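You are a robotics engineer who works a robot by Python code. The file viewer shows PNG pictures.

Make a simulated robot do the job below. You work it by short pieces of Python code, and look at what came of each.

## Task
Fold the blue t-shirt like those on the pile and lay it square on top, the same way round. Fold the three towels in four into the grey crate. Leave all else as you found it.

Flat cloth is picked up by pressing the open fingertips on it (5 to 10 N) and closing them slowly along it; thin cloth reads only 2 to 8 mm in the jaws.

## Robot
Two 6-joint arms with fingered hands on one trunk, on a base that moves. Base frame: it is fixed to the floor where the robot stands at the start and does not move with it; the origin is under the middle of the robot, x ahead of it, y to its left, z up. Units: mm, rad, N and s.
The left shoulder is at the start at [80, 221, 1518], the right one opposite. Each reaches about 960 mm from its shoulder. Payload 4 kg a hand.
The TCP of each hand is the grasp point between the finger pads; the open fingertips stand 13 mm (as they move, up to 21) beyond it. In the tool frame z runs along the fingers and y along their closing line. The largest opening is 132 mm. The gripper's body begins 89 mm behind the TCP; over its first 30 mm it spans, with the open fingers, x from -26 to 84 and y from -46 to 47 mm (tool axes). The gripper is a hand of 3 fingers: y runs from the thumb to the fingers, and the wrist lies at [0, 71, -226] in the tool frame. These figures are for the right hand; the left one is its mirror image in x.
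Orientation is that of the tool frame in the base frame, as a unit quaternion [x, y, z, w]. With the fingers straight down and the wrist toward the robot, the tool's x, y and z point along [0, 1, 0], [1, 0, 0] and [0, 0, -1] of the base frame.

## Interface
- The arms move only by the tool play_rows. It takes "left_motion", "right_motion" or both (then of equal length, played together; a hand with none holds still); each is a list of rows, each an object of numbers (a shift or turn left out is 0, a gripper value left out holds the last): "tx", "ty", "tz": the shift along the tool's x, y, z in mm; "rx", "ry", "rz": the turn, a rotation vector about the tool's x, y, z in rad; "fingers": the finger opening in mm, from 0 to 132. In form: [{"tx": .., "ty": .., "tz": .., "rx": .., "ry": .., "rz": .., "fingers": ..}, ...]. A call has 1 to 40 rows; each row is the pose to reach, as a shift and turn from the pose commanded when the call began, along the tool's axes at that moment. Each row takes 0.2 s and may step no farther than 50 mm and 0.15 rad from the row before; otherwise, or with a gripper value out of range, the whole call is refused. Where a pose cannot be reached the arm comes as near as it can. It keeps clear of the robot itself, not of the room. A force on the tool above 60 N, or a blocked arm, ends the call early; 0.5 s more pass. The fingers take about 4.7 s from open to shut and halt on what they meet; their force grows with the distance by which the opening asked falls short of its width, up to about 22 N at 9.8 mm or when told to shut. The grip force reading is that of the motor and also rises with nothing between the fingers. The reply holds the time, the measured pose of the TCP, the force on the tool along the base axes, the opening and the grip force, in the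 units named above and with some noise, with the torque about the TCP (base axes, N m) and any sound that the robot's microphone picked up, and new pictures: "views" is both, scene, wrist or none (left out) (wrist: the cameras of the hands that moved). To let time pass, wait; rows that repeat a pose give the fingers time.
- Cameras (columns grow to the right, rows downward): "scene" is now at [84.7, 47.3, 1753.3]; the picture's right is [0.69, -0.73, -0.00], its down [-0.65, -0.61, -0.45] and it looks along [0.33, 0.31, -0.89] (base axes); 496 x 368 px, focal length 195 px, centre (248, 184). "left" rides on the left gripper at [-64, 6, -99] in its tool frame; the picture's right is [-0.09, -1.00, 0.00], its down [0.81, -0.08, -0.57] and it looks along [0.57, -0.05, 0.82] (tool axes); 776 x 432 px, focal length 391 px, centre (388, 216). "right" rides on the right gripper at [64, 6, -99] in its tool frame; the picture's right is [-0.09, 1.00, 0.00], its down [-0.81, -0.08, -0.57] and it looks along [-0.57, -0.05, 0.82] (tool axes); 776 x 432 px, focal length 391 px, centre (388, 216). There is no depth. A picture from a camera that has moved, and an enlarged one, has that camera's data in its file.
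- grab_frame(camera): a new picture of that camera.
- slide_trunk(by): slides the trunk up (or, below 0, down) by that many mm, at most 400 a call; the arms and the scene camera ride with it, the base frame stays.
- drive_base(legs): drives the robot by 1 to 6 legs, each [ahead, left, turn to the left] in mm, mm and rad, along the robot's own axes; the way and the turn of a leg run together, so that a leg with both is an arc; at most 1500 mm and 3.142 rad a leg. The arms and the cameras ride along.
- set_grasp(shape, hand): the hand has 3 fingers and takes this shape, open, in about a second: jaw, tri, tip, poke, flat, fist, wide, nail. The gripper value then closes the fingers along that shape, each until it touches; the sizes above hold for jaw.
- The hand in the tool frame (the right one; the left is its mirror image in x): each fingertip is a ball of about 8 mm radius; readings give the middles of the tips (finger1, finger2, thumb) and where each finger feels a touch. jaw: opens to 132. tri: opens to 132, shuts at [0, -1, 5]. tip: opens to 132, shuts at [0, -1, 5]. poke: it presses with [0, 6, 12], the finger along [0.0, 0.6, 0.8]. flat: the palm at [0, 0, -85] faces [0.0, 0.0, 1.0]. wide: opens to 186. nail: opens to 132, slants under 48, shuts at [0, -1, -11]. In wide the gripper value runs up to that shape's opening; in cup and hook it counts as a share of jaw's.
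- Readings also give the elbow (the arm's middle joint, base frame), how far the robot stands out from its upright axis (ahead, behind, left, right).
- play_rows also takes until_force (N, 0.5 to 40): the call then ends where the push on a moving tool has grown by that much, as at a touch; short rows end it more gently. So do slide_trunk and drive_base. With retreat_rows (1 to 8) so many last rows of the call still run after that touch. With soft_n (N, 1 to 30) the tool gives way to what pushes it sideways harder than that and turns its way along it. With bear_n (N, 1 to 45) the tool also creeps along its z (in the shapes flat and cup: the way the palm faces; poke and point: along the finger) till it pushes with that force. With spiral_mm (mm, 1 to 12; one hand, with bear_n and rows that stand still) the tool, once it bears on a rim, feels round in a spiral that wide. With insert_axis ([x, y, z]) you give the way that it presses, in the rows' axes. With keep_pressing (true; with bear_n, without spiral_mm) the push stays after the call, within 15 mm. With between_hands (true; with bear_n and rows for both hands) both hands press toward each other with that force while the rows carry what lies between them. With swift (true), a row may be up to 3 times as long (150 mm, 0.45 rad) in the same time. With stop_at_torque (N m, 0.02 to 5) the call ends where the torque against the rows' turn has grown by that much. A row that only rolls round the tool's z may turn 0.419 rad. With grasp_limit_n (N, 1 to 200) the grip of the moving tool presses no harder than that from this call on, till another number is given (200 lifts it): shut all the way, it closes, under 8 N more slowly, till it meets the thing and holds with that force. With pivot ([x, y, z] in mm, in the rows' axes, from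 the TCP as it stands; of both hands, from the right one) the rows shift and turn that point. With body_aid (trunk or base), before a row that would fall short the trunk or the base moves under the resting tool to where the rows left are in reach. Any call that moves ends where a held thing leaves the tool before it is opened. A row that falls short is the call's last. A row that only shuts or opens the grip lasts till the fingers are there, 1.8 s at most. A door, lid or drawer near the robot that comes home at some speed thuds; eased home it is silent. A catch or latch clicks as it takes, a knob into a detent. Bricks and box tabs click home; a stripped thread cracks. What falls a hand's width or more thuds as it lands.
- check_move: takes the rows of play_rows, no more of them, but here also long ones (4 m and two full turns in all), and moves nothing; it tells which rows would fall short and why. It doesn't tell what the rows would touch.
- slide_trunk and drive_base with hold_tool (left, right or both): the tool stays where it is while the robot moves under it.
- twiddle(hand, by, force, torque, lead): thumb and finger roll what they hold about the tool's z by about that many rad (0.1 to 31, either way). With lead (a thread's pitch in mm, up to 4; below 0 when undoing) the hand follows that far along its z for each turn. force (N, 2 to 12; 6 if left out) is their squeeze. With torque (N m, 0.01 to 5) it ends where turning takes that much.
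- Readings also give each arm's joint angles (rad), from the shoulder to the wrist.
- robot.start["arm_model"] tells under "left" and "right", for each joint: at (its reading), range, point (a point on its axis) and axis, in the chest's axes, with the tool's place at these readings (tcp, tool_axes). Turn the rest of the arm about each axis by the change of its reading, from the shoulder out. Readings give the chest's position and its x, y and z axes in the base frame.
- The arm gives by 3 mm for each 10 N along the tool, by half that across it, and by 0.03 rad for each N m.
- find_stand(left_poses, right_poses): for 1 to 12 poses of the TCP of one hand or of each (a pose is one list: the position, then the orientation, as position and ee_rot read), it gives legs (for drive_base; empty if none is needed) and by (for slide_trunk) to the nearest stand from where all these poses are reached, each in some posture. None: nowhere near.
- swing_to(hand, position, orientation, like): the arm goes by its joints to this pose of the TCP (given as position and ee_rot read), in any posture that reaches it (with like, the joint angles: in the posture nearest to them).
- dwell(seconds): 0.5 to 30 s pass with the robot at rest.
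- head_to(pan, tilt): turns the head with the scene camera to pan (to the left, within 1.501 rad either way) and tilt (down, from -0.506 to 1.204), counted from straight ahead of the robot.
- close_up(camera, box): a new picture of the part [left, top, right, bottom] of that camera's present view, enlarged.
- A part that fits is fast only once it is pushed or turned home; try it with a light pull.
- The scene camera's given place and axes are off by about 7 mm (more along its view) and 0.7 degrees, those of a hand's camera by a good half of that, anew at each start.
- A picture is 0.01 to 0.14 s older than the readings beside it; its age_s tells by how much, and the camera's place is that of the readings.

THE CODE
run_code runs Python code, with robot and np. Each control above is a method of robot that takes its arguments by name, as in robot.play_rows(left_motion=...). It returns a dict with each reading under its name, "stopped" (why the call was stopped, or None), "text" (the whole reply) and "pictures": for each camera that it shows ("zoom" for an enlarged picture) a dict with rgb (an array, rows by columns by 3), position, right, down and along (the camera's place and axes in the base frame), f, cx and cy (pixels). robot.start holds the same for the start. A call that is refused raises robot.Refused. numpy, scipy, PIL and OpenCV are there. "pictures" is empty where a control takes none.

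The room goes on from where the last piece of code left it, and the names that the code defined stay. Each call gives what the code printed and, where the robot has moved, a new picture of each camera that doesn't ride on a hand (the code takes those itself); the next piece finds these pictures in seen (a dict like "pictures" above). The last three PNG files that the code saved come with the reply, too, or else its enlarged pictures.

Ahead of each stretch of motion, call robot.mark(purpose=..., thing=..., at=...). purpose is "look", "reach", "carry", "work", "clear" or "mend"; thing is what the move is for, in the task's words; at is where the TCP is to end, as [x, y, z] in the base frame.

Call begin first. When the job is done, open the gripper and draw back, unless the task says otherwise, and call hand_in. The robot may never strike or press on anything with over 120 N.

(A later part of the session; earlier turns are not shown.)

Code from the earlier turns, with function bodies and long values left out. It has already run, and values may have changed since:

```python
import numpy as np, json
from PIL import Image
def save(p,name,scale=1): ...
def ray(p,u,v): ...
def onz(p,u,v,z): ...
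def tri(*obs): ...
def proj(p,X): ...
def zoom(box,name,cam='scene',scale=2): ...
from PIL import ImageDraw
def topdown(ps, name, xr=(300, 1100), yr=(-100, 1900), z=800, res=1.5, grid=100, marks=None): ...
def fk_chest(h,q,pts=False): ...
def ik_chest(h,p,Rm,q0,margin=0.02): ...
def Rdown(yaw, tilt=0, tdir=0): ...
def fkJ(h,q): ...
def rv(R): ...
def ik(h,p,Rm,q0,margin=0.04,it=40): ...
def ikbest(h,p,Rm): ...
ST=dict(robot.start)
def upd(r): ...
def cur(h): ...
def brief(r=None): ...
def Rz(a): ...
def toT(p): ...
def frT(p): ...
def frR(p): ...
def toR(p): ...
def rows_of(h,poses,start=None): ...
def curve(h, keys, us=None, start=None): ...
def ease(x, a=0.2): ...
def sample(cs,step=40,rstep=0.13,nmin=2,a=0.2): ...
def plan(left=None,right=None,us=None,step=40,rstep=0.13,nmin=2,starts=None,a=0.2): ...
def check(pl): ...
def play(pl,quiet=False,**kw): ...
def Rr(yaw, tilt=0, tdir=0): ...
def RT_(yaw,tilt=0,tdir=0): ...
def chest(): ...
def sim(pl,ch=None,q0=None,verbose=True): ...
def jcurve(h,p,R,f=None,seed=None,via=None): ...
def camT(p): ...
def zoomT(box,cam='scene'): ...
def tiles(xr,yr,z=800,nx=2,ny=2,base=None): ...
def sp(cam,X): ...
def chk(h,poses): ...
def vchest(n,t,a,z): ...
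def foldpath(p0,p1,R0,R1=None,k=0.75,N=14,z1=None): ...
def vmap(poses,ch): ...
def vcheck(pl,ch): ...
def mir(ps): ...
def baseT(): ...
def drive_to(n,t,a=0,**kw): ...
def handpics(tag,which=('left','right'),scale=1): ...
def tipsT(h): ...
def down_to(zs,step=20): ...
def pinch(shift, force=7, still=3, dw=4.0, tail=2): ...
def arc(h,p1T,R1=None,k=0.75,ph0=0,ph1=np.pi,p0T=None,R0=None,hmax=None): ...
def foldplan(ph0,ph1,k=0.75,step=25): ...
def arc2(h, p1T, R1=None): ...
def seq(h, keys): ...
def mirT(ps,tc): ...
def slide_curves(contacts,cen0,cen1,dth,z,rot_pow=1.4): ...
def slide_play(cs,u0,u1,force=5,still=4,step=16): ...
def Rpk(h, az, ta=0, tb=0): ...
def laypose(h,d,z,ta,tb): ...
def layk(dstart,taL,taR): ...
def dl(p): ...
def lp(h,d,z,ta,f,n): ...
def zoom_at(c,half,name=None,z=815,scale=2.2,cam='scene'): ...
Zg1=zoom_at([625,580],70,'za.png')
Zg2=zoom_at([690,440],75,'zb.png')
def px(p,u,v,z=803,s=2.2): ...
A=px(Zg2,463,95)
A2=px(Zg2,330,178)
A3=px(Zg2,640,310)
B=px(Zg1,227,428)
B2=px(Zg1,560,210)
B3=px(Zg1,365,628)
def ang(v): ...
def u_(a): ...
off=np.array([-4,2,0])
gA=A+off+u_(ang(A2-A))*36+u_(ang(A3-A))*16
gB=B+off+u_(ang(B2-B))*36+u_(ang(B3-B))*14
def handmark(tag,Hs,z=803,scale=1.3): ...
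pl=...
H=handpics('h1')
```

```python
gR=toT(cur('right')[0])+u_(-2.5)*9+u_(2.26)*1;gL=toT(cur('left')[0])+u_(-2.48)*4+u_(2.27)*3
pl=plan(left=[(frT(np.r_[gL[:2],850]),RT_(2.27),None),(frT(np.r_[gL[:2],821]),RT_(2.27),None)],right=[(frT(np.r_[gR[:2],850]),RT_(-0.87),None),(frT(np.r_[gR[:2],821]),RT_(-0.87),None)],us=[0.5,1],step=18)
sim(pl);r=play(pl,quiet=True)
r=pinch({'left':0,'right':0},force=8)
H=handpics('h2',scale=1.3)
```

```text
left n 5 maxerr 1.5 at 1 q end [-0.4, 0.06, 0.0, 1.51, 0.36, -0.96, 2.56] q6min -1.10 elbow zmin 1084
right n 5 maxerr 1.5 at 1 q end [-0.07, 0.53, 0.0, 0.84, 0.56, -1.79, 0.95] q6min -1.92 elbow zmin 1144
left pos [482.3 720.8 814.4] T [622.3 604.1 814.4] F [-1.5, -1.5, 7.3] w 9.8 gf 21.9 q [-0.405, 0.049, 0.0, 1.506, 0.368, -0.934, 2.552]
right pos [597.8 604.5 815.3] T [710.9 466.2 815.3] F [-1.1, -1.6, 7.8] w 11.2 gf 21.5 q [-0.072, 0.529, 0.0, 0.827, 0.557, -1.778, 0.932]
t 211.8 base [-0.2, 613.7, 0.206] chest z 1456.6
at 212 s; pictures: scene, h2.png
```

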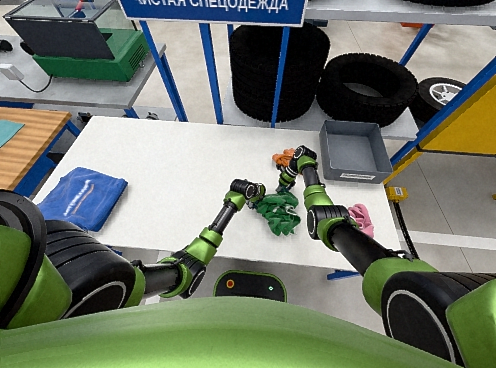

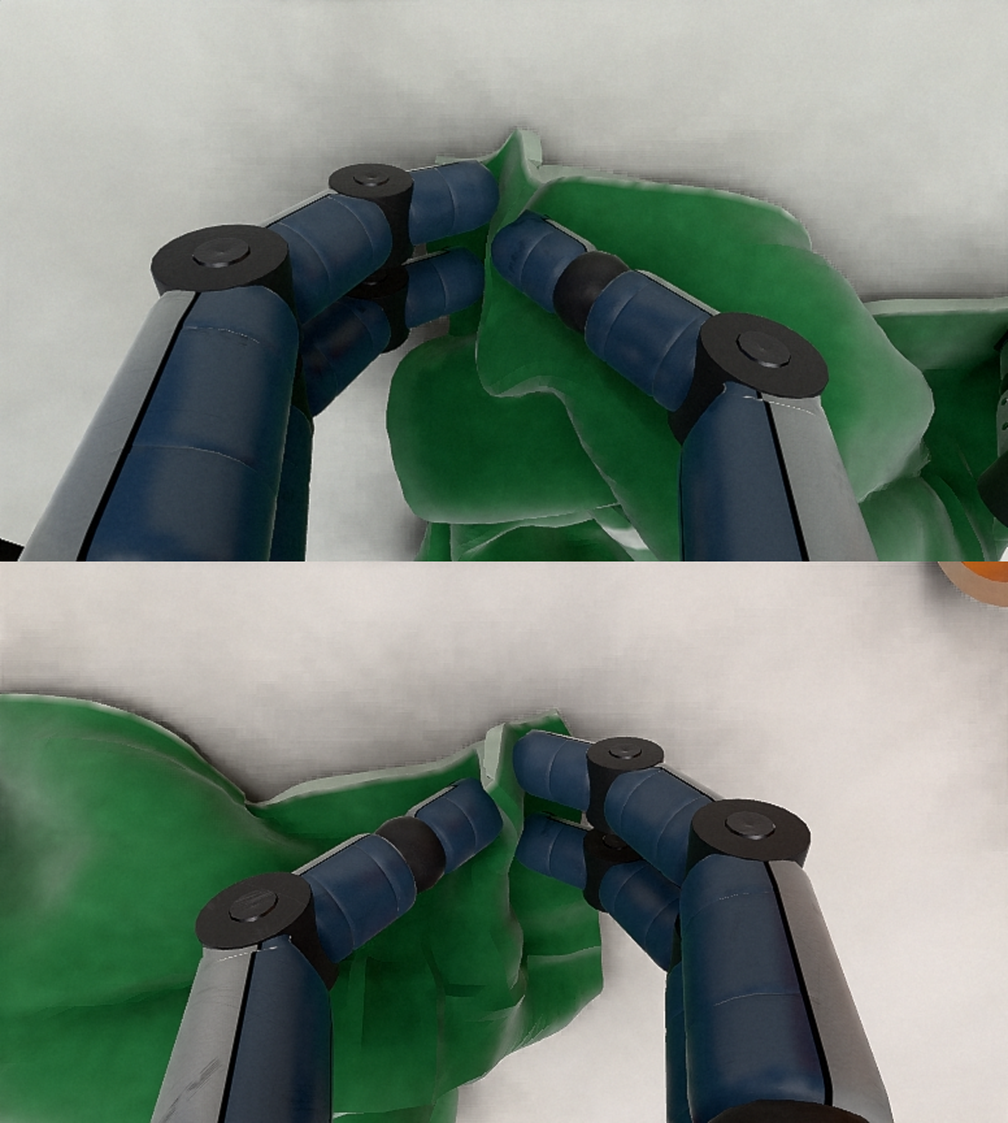

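```python
def pair(n,t,z,sp,tilt,rot=0,f=None):
    v=u_(np.pi/2+rot)*sp/2;c=np.array([n,t,z],float)
    return (frT(c+v),RT_(np.pi/2+rot,tilt,rot),f),(frT(c-v),RT_(-np.pi/2+rot,tilt,rot),f)
def pairplan(keys,**kw):
    P=[pair(*k) for k in keys];return plan(left=[p[0] for p in P],right=[p[1] for p in P],**kw)
pl=pairplan([(672,545,880,166,0.1,0.55),(700,610,1020,168,0.5,0.2),(740,690,1205,170,1.0,0)],step=35)
sim(pl);t=check(pl);print(t.split('\n')[0])
if t.startswith('every'):
    robot.mark(purpose='work',thing='shake out the green towel',at=frT([740,775,1335]).tolist())
    r=play(pl)
    if not r['stopped']: r=upd(robot.slide_trunk(by=128));brief(r)
    H=handpics('h3');p=zoomT([160,80,330,260]);save(p,'za.png',2.2);Zh=p
```

```text
left n 17 maxerr 0.6 at 0 q end [0.09, 0.15, 0.0, 2.28, 0.77, -1.5, 1.44] q6min -1.50 elbow zmin 1083
right n 17 maxerr 0.6 at 0 q end [-0.44, 0.23, 0.0, 2.17, 0.33, -1.3, 1.72] q6min -1.84 elbow zmin 1093
every row is in reach
left pos [ 561.7  912.1 1202.1] T [ 739.9  774.6 1202.1] F [-0.7, -4.2, 2.9] w 9.1 gf 21.9 q [0.08, 0.133, 0.0, 2.302, 0.757, -1.497, 1.445]
right pos [ 595.7  745.9 1200.3] T [ 738.4  605.  1200.3] F [-1.7, -0.9, -0.4] w 9.8 gf 22.2 q [-0.442, 0.204, 0.0, 2.192, 0.326, -1.288, 1.724]
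t 216.5 base [-0.2, 613.7, 0.206] chest z 1456.5
left pos [ 561.4  912.  1329.6] T [ 739.6  774.6 1329.6] F [-0.6, -4.7, 2.5] w 9.1 gf 22.3 q [0.08, 0.131, 0.0, 2.302, 0.757, -1.497, 1.445]
right pos [ 595.3  745.8 1327.5] T [ 738.   605.  1327.5] F [-3.2, -0.5, -0.6] w 9.8 gf 21.9 q [-0.442, 0.204, 0.0, 2.192, 0.326, -1.288, 1.723]
t 218.8 base [-0.2, 613.7, 0.206] chest z 1584.2
at 220 s; pictures: scene, h3.png, za.png
```

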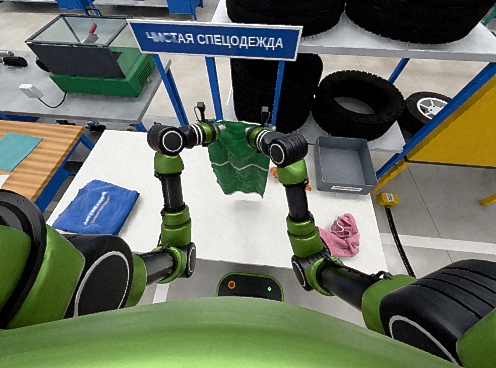

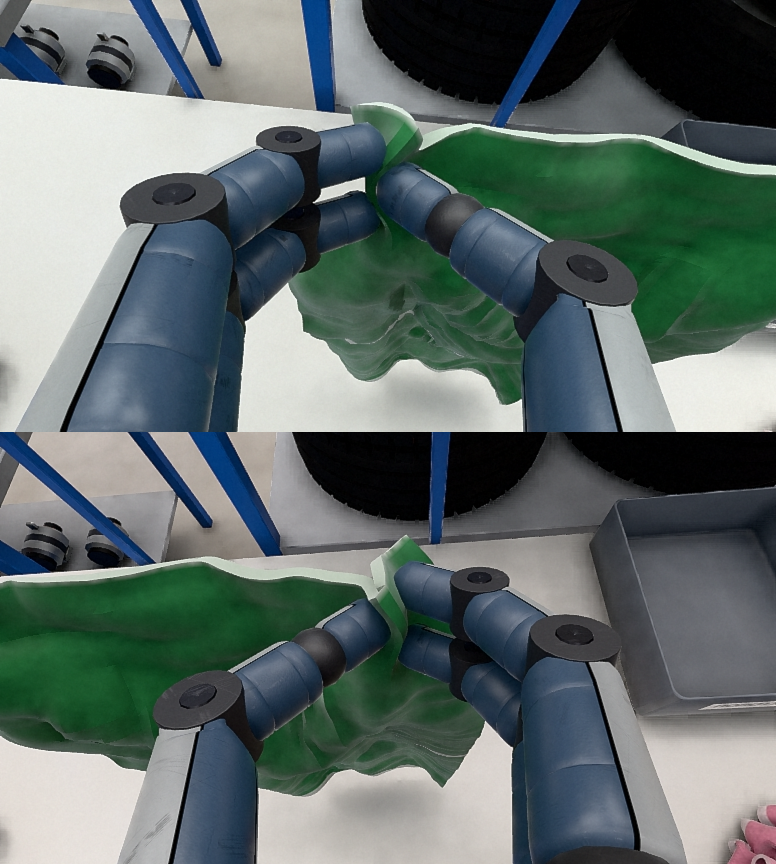

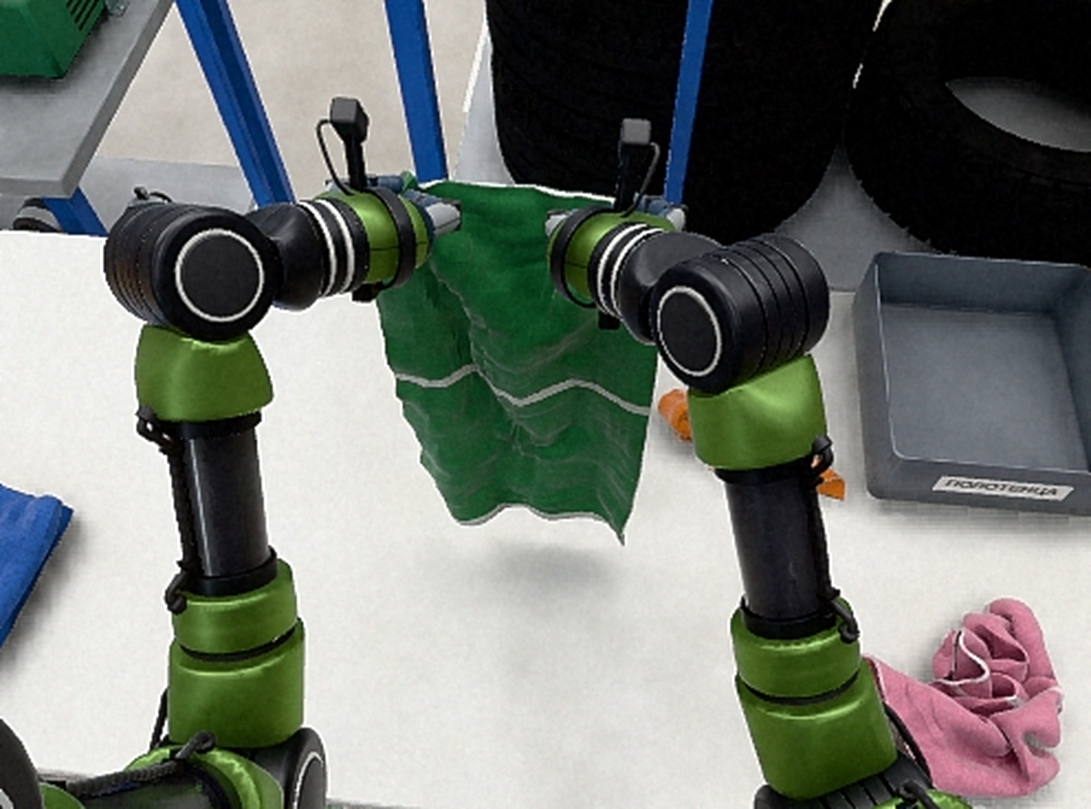

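```python
def onn(p,u,v,n):
    o,d=ray(p,u,v);return o+d*(n-o[0])/d[0]
print('bottom R',tri((Zh,623/2.2,545/2.2),(H['left'],507,404),(H['right'],443,786-432)))
for uv in [(462,525),(520,505),(600,518),(398,378),(520,402),(648,412),(445,182),(560,192)]: print(uv,onn(Zh,uv[0]/2.2,uv[1]/2.2,745))
print('bottom L',tri((Zh,462/2.2,524/2.2),(H['left'],362,381),(H['right'],285,796-432)))
p=zoomT([270,230,540,420],'left');save(p,'za.png',1.4)
p=zoomT([150,200,500,380],'right');save(p,'zb.png',1.4)
```

```text
bottom R (array([686.9, 569.2, 857.8]), [4.3, 22.3, 26.2])
(462, 525) [745.  786.2 742. ]
(520, 505) [745.  703.5 816.9]
(600, 518) [745.  599.4 799.2]
(398, 378) [ 745.   820.2 1081.5]
(520, 402) [ 745.   694.3 1055. ]
(648, 412) [ 745.   559.5 1055.4]
(445, 182) [ 745.   740.7 1348.6]
(560, 192) [ 745.   652.3 1346.5]
bottom L (array([693.8, 773.4, 871.7]), [11.5, 11.4, 21.3])
at 224 s; pictures: za.png, zb.png
```

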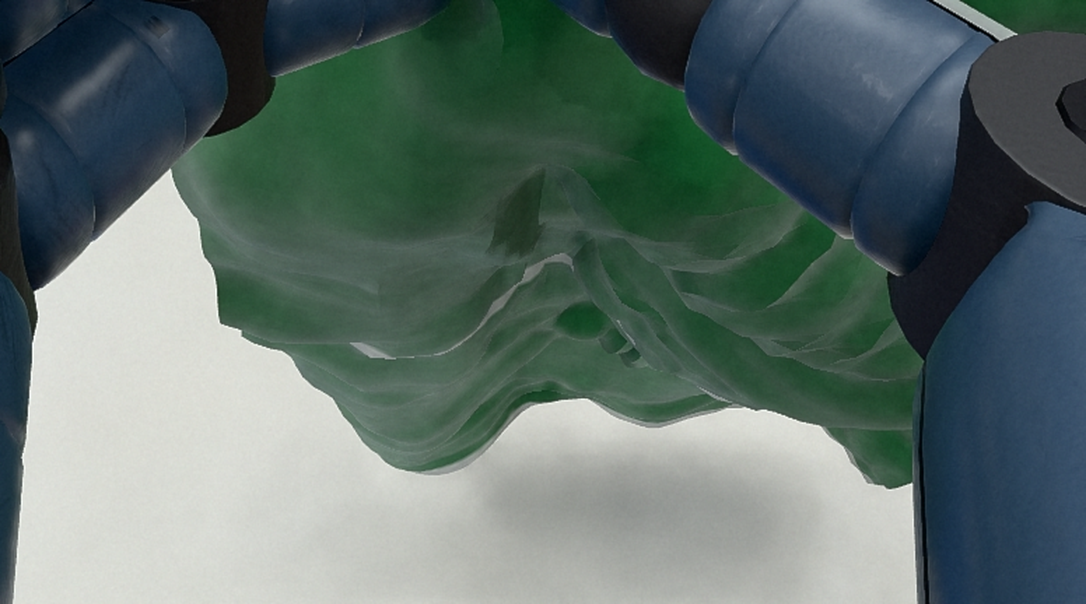

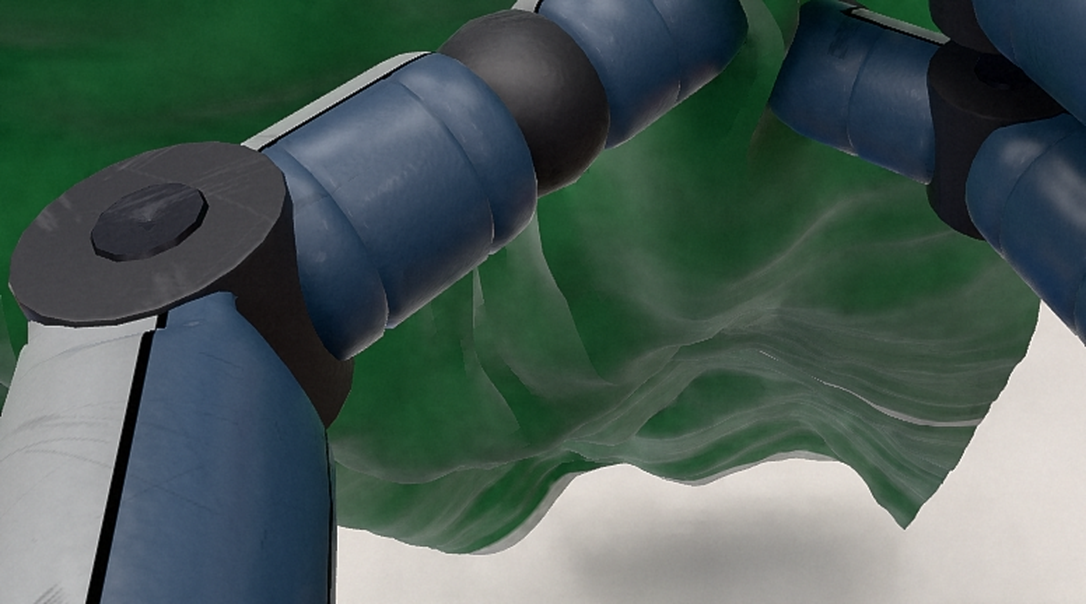

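```python
robot.mark(purpose='work',thing='fold the green towel in half',at=frT([565,825,1060]).tolist())
pl=pairplan([(840,735,1325,174,1.05),(890,745,1300,176,1.1),(800,745,1230,176,1.0),(680,745,1140,176,0.85),(565,745,1060,176,0.65)],step=26)
sim(pl);t=check(pl);print(t.split('\n')[0])
if t.startswith('every'):
    r=play(pl)
    H=handpics('h3',scale=1.3)
    T7=tiles((500,950),(520,950),nx=1,ny=1);topdown(T7,'t4.png',xr=(450,1000),yr=(450,1050),res=0.6,z=803,grid=50);
```

```text
left n 34 maxerr 1.5 at 3 q end [0.38, -0.39, 0.0, 2.12, 0.88, -1.47, 0.98] q6min -1.49 elbow zmin 1208
right n 34 maxerr 1.5 at 6 q end [-0.76, -0.2, 0.0, 1.97, 0.19, -0.87, 2.03] q6min -1.28 elbow zmin 1207
every row is in reach
left pos [ 378.9  932.4 1060.7] T [ 565.4  832.6 1060.7] F [0.1, -3.7, 1.9] w 8.0 gf 22.2 q [0.382, -0.394, 0.0, 2.124, 0.887, -1.477, 0.979]
right pos [ 415.8  759.9 1060.8] T [ 565.4  656.2 1060.8] F [-2.0, -0.9, -0.5] w 9.8 gf 21.6 q [-0.763, -0.208, 0.0, 1.977, 0.199, -0.869, 2.026]
t 231.9 base [-0.2, 613.7, 0.206] chest z 1584.2
at 232 s; pictures: scene, h3.png, t4.png
```

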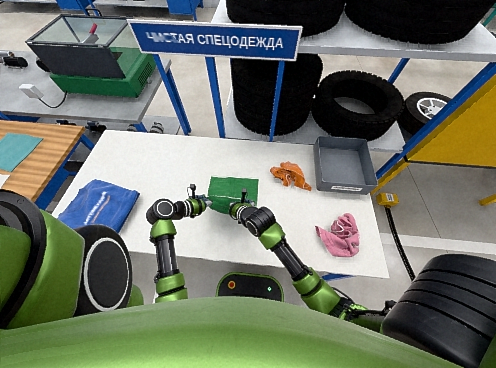

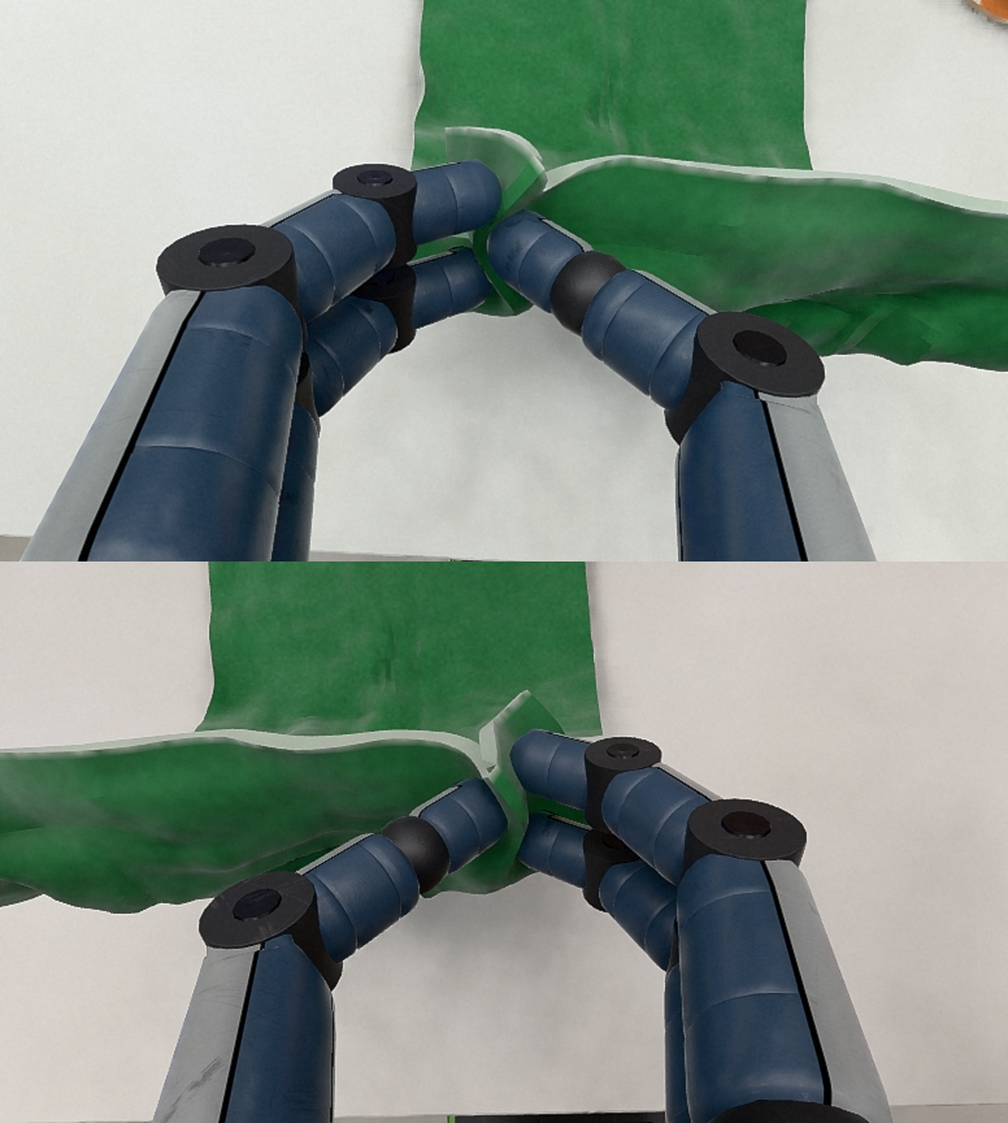

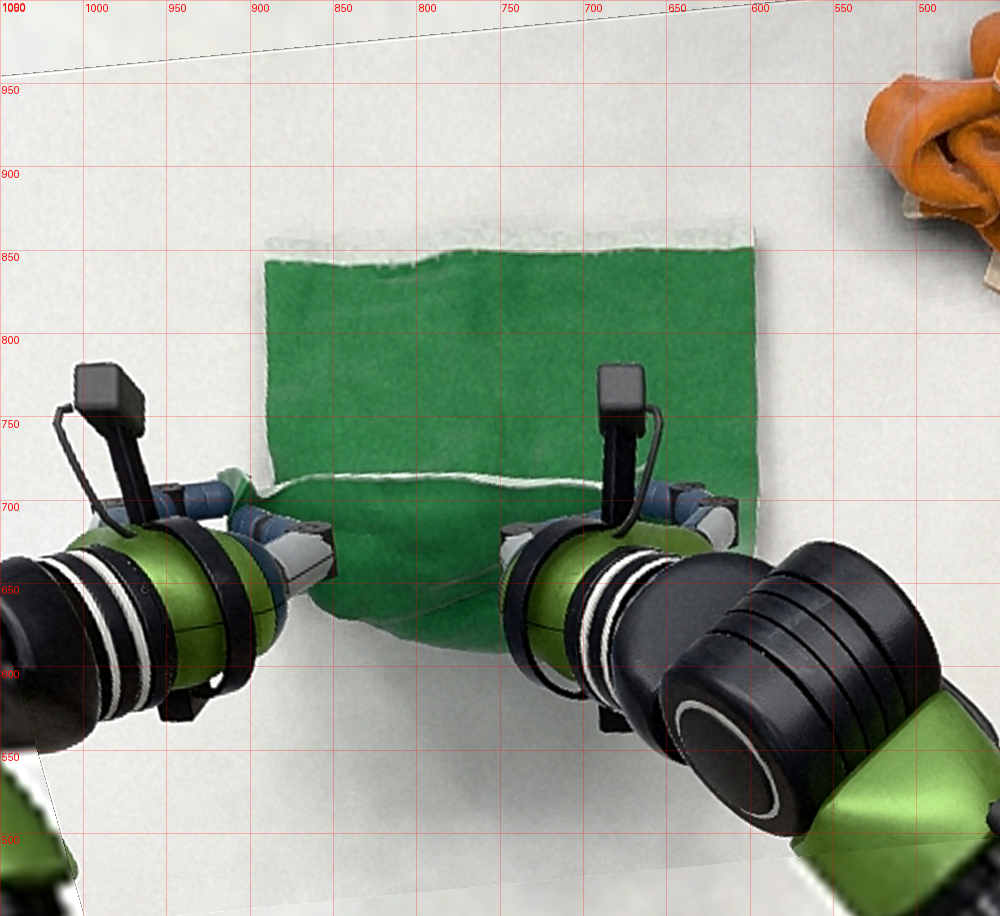

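```python
pl=pairplan([(625,746,1045,178,0.55),(725,746,965,178,0.35)],step=26)
sim(pl);r=play(pl,quiet=True)
r=upd(robot.slide_trunk(by=-180,hold_tool='both'));brief(r)
pl=pairplan([(795,746,880,178,0.18),(836,746,828,178,0.08)],step=22)
sim(pl);t=check(pl);print(t.split('\n')[0])
if t.startswith('every'):
    r=play(pl)
    H=handpics('h3',scale=1.3)
    T7=tiles((500,950),(520,950),nx=1,ny=1);topdown(T7,'t4.png',xr=(500,1000),yr=(450,1050),res=0.6,z=805,grid=50);
```

```text
left n 10 maxerr 1.6 at 9 q end [0.2, 0.19, 0.0, 1.35, 0.76, -1.42, 1.17] q6min -1.50 elbow zmin 1208
right n 10 maxerr 1.6 at 5 q end [-0.45, 0.31, 0.0, 1.18, 0.6, -0.97, 1.67] q6min -1.02 elbow zmin 1208
left pos [534.3 968.5 964.8] T [724.9 835.5 964.8] F [-0.5, -2.8, 1.1] w 8.0 gf 22.0 q [0.202, 0.237, 0.0, 1.829, 0.775, -1.801, 1.531]
right pos [571.8 793.3 965.3] T [724.9 656.3 965.3] F [-1.5, -0.8, -0.1] w 9.8 gf 22.1 q [-0.452, 0.339, 0.0, 1.684, 0.487, -1.421, 1.965]
t 238.2 base [-0.2, 613.7, 0.206] chest z 1404.8
left n 11 maxerr 1.5 at 8 q end [0.15, 0.78, 0.0, 0.57, 0.71, -1.43, 1.26] q6min -1.79 elbow zmin 1052
right n 11 maxerr 17.4 at 10 q end [-0.34, 0.85, 0.0, 0.45, 0.7, -1.08, 1.61] q6min -1.41 elbow zmin 1067
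right hand would fall short: row 10, 11 (row 10: the arm is stretched; short by 7.0 mm and 0.017 rad; the last pose is in reach with the trunk moved by -50.0 mm; with body_aid the robot looks for a place from which the rows are in reach)
at 238 s; pictures: scene
```

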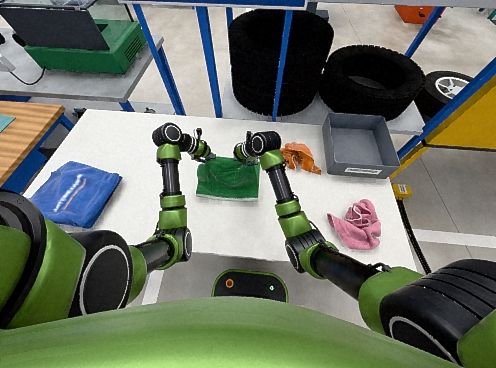

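```python
r=drive_to(200,745,hold_tool='both');brief(r)
pl=pairplan([(795,746,880,178,0.16),(836,746,828,178,0.0)],step=22)
sim(pl);t=check(pl);print(t.split('\n')[0])
if t.startswith('every'):
    r=play(pl)
    H=handpics('h3',scale=1.3)
    T7=tiles((500,950),(520,950),nx=1,ny=1);topdown(T7,'t4.png',xr=(500,1000),yr=(450,1050),res=0.6,z=805,grid=50);
```

```text
baseT [200.  743.9] -0.003
left pos [533.7 965.8 965.1] T [723.7 833.  965.1] F [-0.4, -1.7, 0.8] w 8.0 gf 22.4 q [-0.155, 0.054, 0.0, 2.065, 0.639, -1.644, 1.799]
right pos [570.8 791.1 964.6] T [723.5 654.4 964.6] F [-1.5, -0.2, -0.2] w 9.8 gf 21.3 q [-0.176, 0.058, 0.0, 2.059, 0.625, -1.632, 1.822]
t 242.2 base [40.1, 769.3, 0.208] chest z 1404.8
left n 11 maxerr 0.2 at 1 q end [-0.1, 0.52, 0.0, 1.03, 0.7, -1.49, 1.63] q6min -1.64 elbow zmin 1034
right n 11 maxerr 0.2 at 1 q end [-0.12, 0.53, 0.0, 1.02, 0.69, -1.47, 1.65] q6min -1.62 elbow zmin 1034
every row is in reach
left pos [643.4 991.7 827.9] T [836.4 835.4 827.9] F [-1.6, -1.8, 0.6] w 8.0 gf 22.2 q [-0.098, 0.503, 0.0, 1.065, 0.7, -1.503, 1.642]
right pos [680.3 817.8 828. ] T [836.2 657.6 828. ] F [-0.2, -0.7, 0.9] w 9.8 gf 21.9 q [-0.122, 0.506, 0.0, 1.059, 0.693, -1.487, 1.658]
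t 245.3 base [40.0, 769.3, 0.208] chest z 1404.8
at 245 s; pictures: scene, h3.png, t4.png
```

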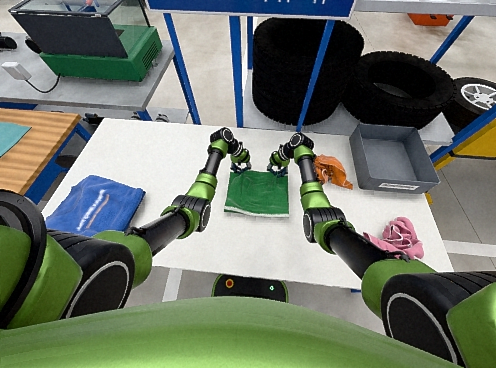

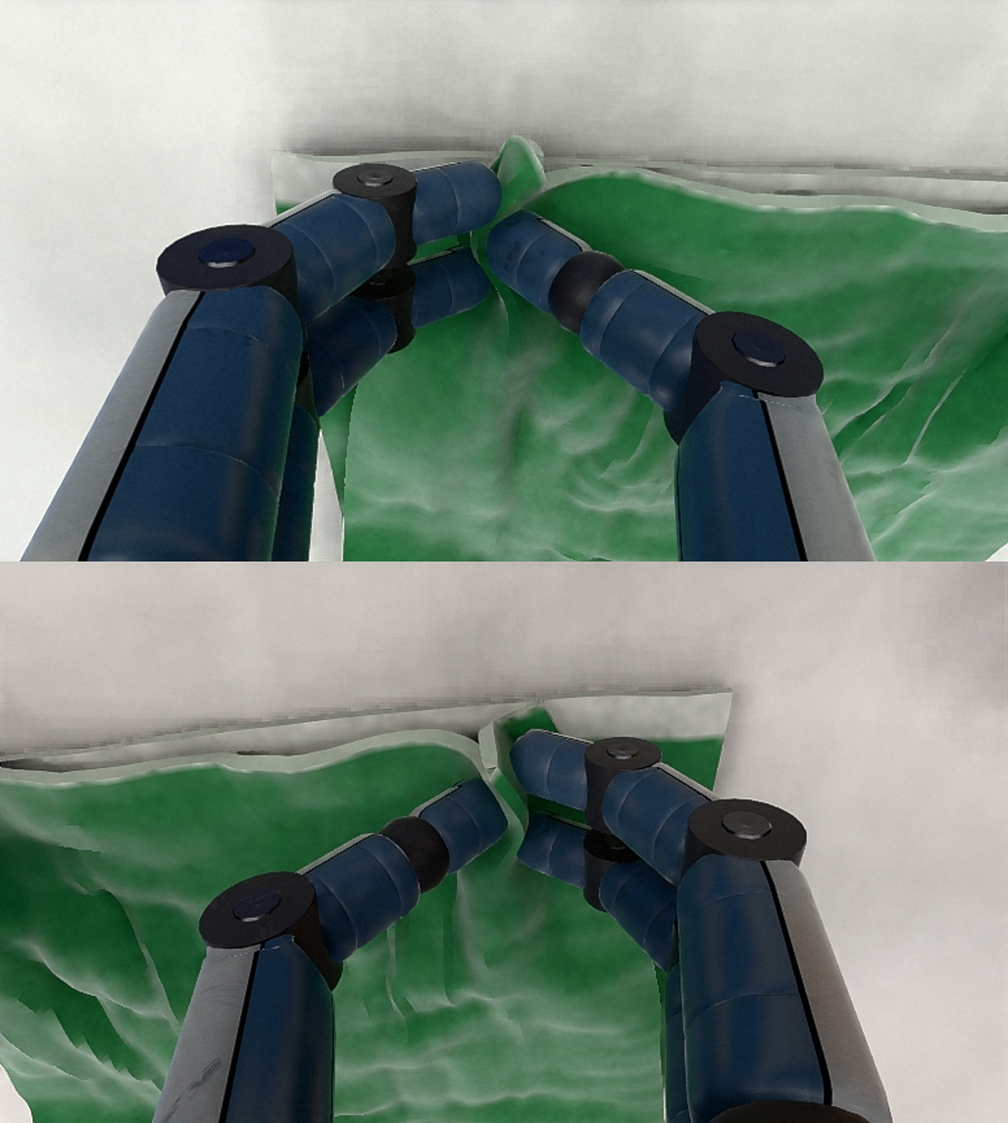

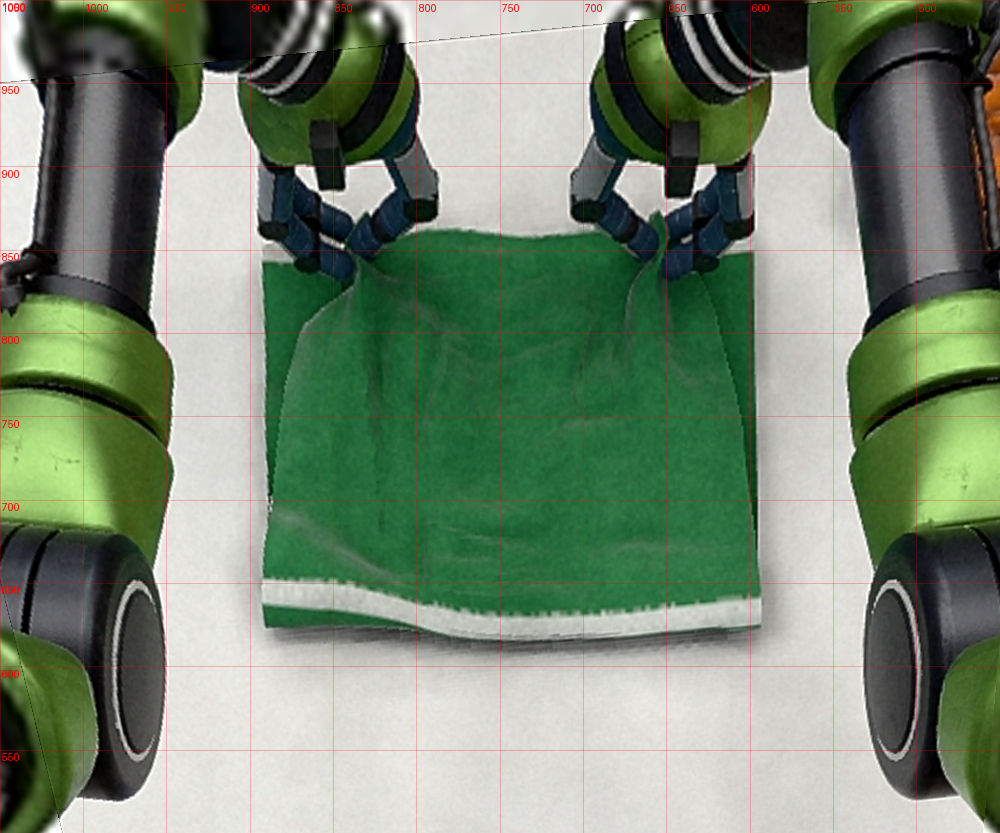

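```python
def unpinch(z,w=44,out=1.0,lift=30):
    pl={}
    for h in('left','right'):
        p,R=cur(h);p=toT(p);y=toT(R[:,1]);y[2]=0;w0=ST[h+'_width']
        p1=np.r_[p[:2],z];p2=p1+y*out*(w-4)/2
        pl[h]=seq(h,[(p1,None,None,2),(p2,None,w,8),(p2,None,w,1),(p2+[0,0,lift]+y*3,None,w,3)])
    return pl
robot.mark(purpose='clear',thing='green towel, folded in half',at=frT([836,856,850]).tolist())
r=play(unpinch(819))
H=handpics('h3',scale=1.3)
T7=tiles((500,950),(520,950),nx=1,ny=1);topdown(T7,'t4.png',xr=(500,1000),yr=(450,1050),res=0.6,z=806,grid=50);
```

```text
left pos [ 638.3 1014.2  849. ] T [836.1 858.4 849. ] F [-0.1, -1.5, -0.4] w 43.0 gf 0.0 q [-0.056, 0.489, 0.0, 1.148, 0.702, -1.583, 1.655]
right pos [685.1 795.1 848.8] T [836.1 634.4 848.8] F [-0.4, -1.7, 0.5] w 42.7 gf 0.1 q [-0.08, 0.492, 0.0, 1.143, 0.695, -1.567, 1.67]
t 248.8 base [40.1, 769.3, 0.208] chest z 1404.8
at 249 s; pictures: scene, h3.png, t4.png
```

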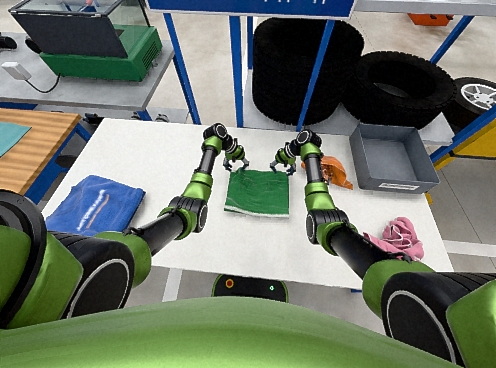

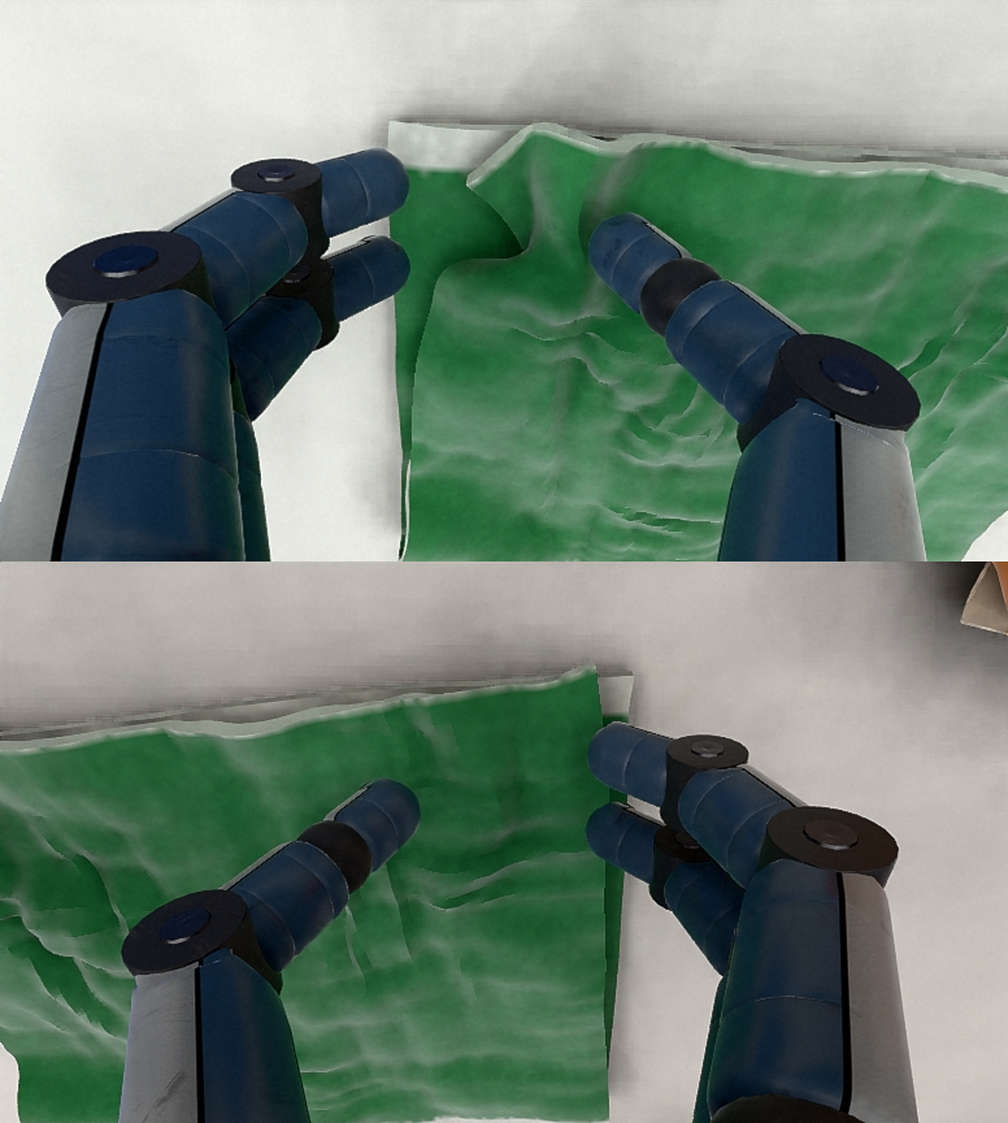

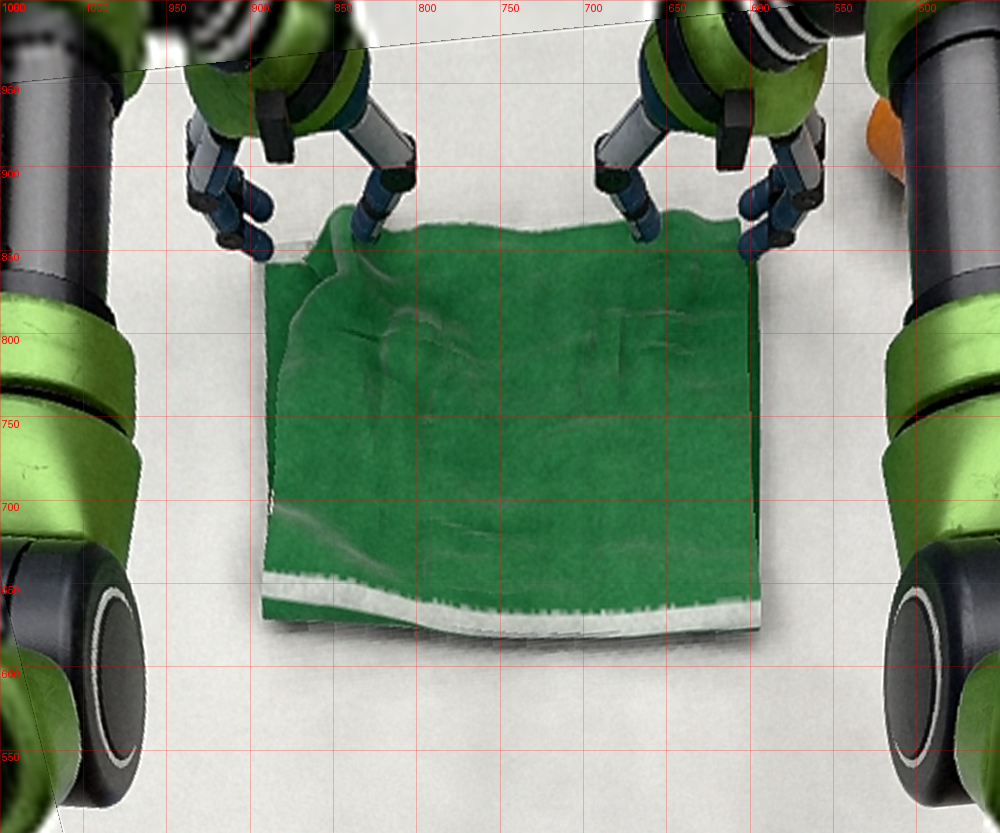

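```python
robot.mark(purpose='reach',thing='middle line of the green towel',at=frT([646,745,820]).tolist())
pl=plan(left=[(frT([735,840,865]),RT_(1.57),None),(frT([646,745,858]),RT_(1.57),46)],right=[(frT([838,665,860]),RT_(-1.57),None),(frT([832,745,858]),RT_(-1.57),46)],us=[0.5,1],step=32)
sim(pl);t=check(pl);print(t.split('\n')[0])
Zc1=zoom_at([980,105],210,'za.png',z=860)
if t.startswith('every'):
    r=play(pl)
    H=handpics('h1');handmark('h1',H,z=808)
```

```text
left n 12 maxerr 0.1 at 11 q end [-0.37, 0.04, 0.0, 1.79, 0.65, -1.54, 2.02] q6min -1.68 elbow zmin 1032
right n 12 maxerr 0.3 at 8 q end [-0.27, 0.56, 0.0, 1.06, 0.68, -1.43, 1.81] q6min -1.56 elbow zmin 1095
every row is in reach
left pos [476.2 863.8 857.1] T [646.2 745.2 857.1] F [-0.1, -0.9, 0.2] w 44.4 gf 0.2 q [-0.384, 0.038, 0.0, 1.798, 0.634, -1.541, 2.032]
right pos [658.9 902.3 857.9] T [832.9 744.7 857.9] F [-0.9, -1.7, 0.3] w 44.8 gf 0.1 q [-0.274, 0.548, 0.0, 1.077, 0.672, -1.436, 1.815]
t 251.7 base [40.1, 769.3, 0.208] chest z 1404.8
at 252 s; pictures: scene, za.png, h1.png
```

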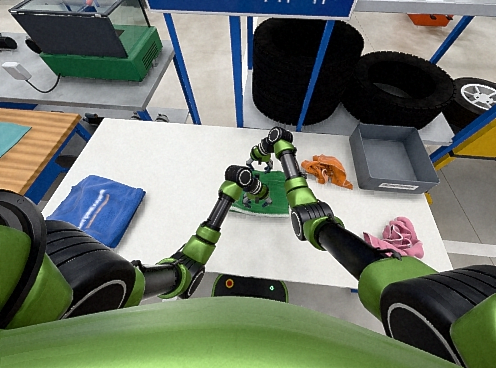

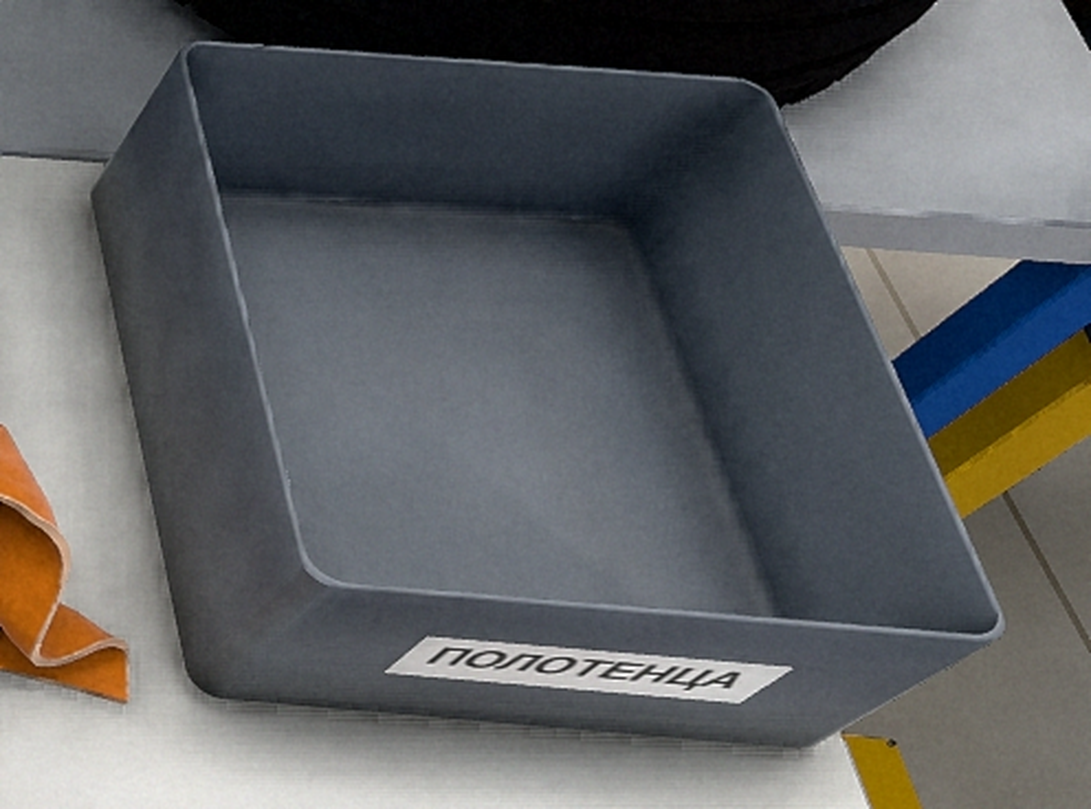

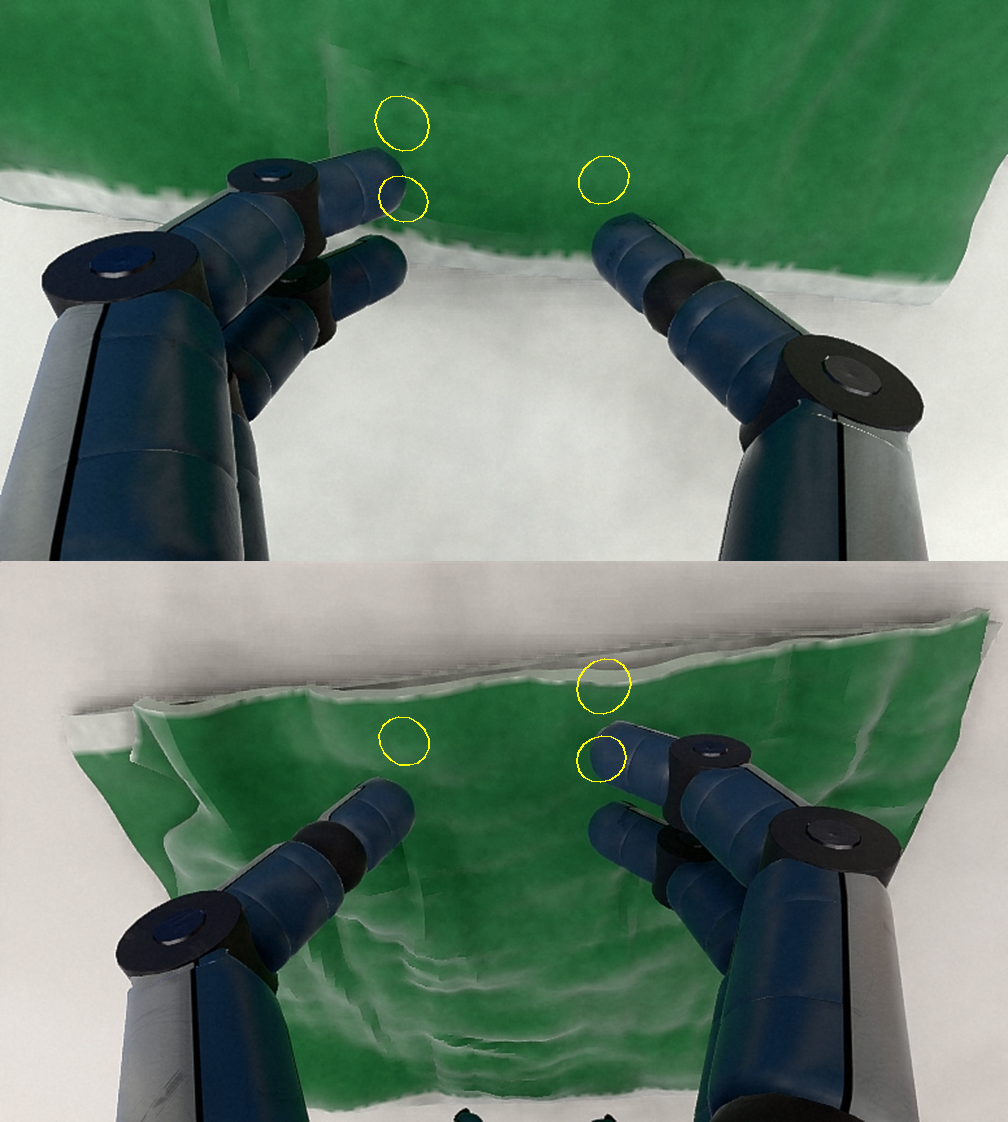

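```python
cl=onz(H['right'],65/1.3,715/1.3-432,804);cr=onz(H['right'],1001/1.3,624/1.3-432,804);print(cl,cr,(cl+cr)/2)
for z in(905,915,925):
    print(z,[onz(Zc1,u/2.2,v/2.2,z)[:2] for u,v in[(312,583),(1006,637),(765,80),(183,40)]])
print('foot',[onz(Zc1,u/2.2,v/2.2,800)[:2] for u,v in[(193,695),(820,749),(90,195)]])
tc=(cl[1]+cr[1])/2
pl=plan(left=[(frT([646,tc,826]),RT_(1.57),None)],right=[(frT([828,tc,826]),RT_(-1.57),None)],step=16)
r=play(pl,quiet=True)
r=pinch({'left':0,'right':0},force=8)
H=handpics('h2',scale=1.3)
```

```text
[850.9 880.1 804. ] [851.3 602.8 804. ] [851.1 741.4 804. ]
905 [array([809.1, 249. ]), array([810.3, -46.2]), array([1146.9,  -51. ]), array([1147.1,  245.3])]
915 [array([802.3, 255.8]), array([803.4, -35.4]), array([1135.5,  -40.2]), array([1135.8,  252.1])]
925 [array([795.4, 262.5]), array([796.6, -24.7]), array([1124.1,  -29.4]), array([1124.4,  258.9])]
foot [array([809. , 249.8]), array([808.3, -45.7]), array([1134.9,  249. ])]
left pos [476.9 859.9 816.4] T [646.  741.3 816.4] F [-0.4, 0.0, 8.5] w 16.8 gf 21.6 q [-0.389, 0.031, 0.0, 1.682, 0.646, -1.435, 1.962]
right pos [654.3 899.  817.5] T [827.7 742.4 817.5] F [-0.6, -1.6, 7.9] w 15.4 gf 21.9 q [-0.272, 0.548, 0.0, 0.958, 0.688, -1.342, 1.735]
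t 258.8 base [40.1, 769.3, 0.208] chest z 1404.9
at 260 s; pictures: scene, h2.png
```

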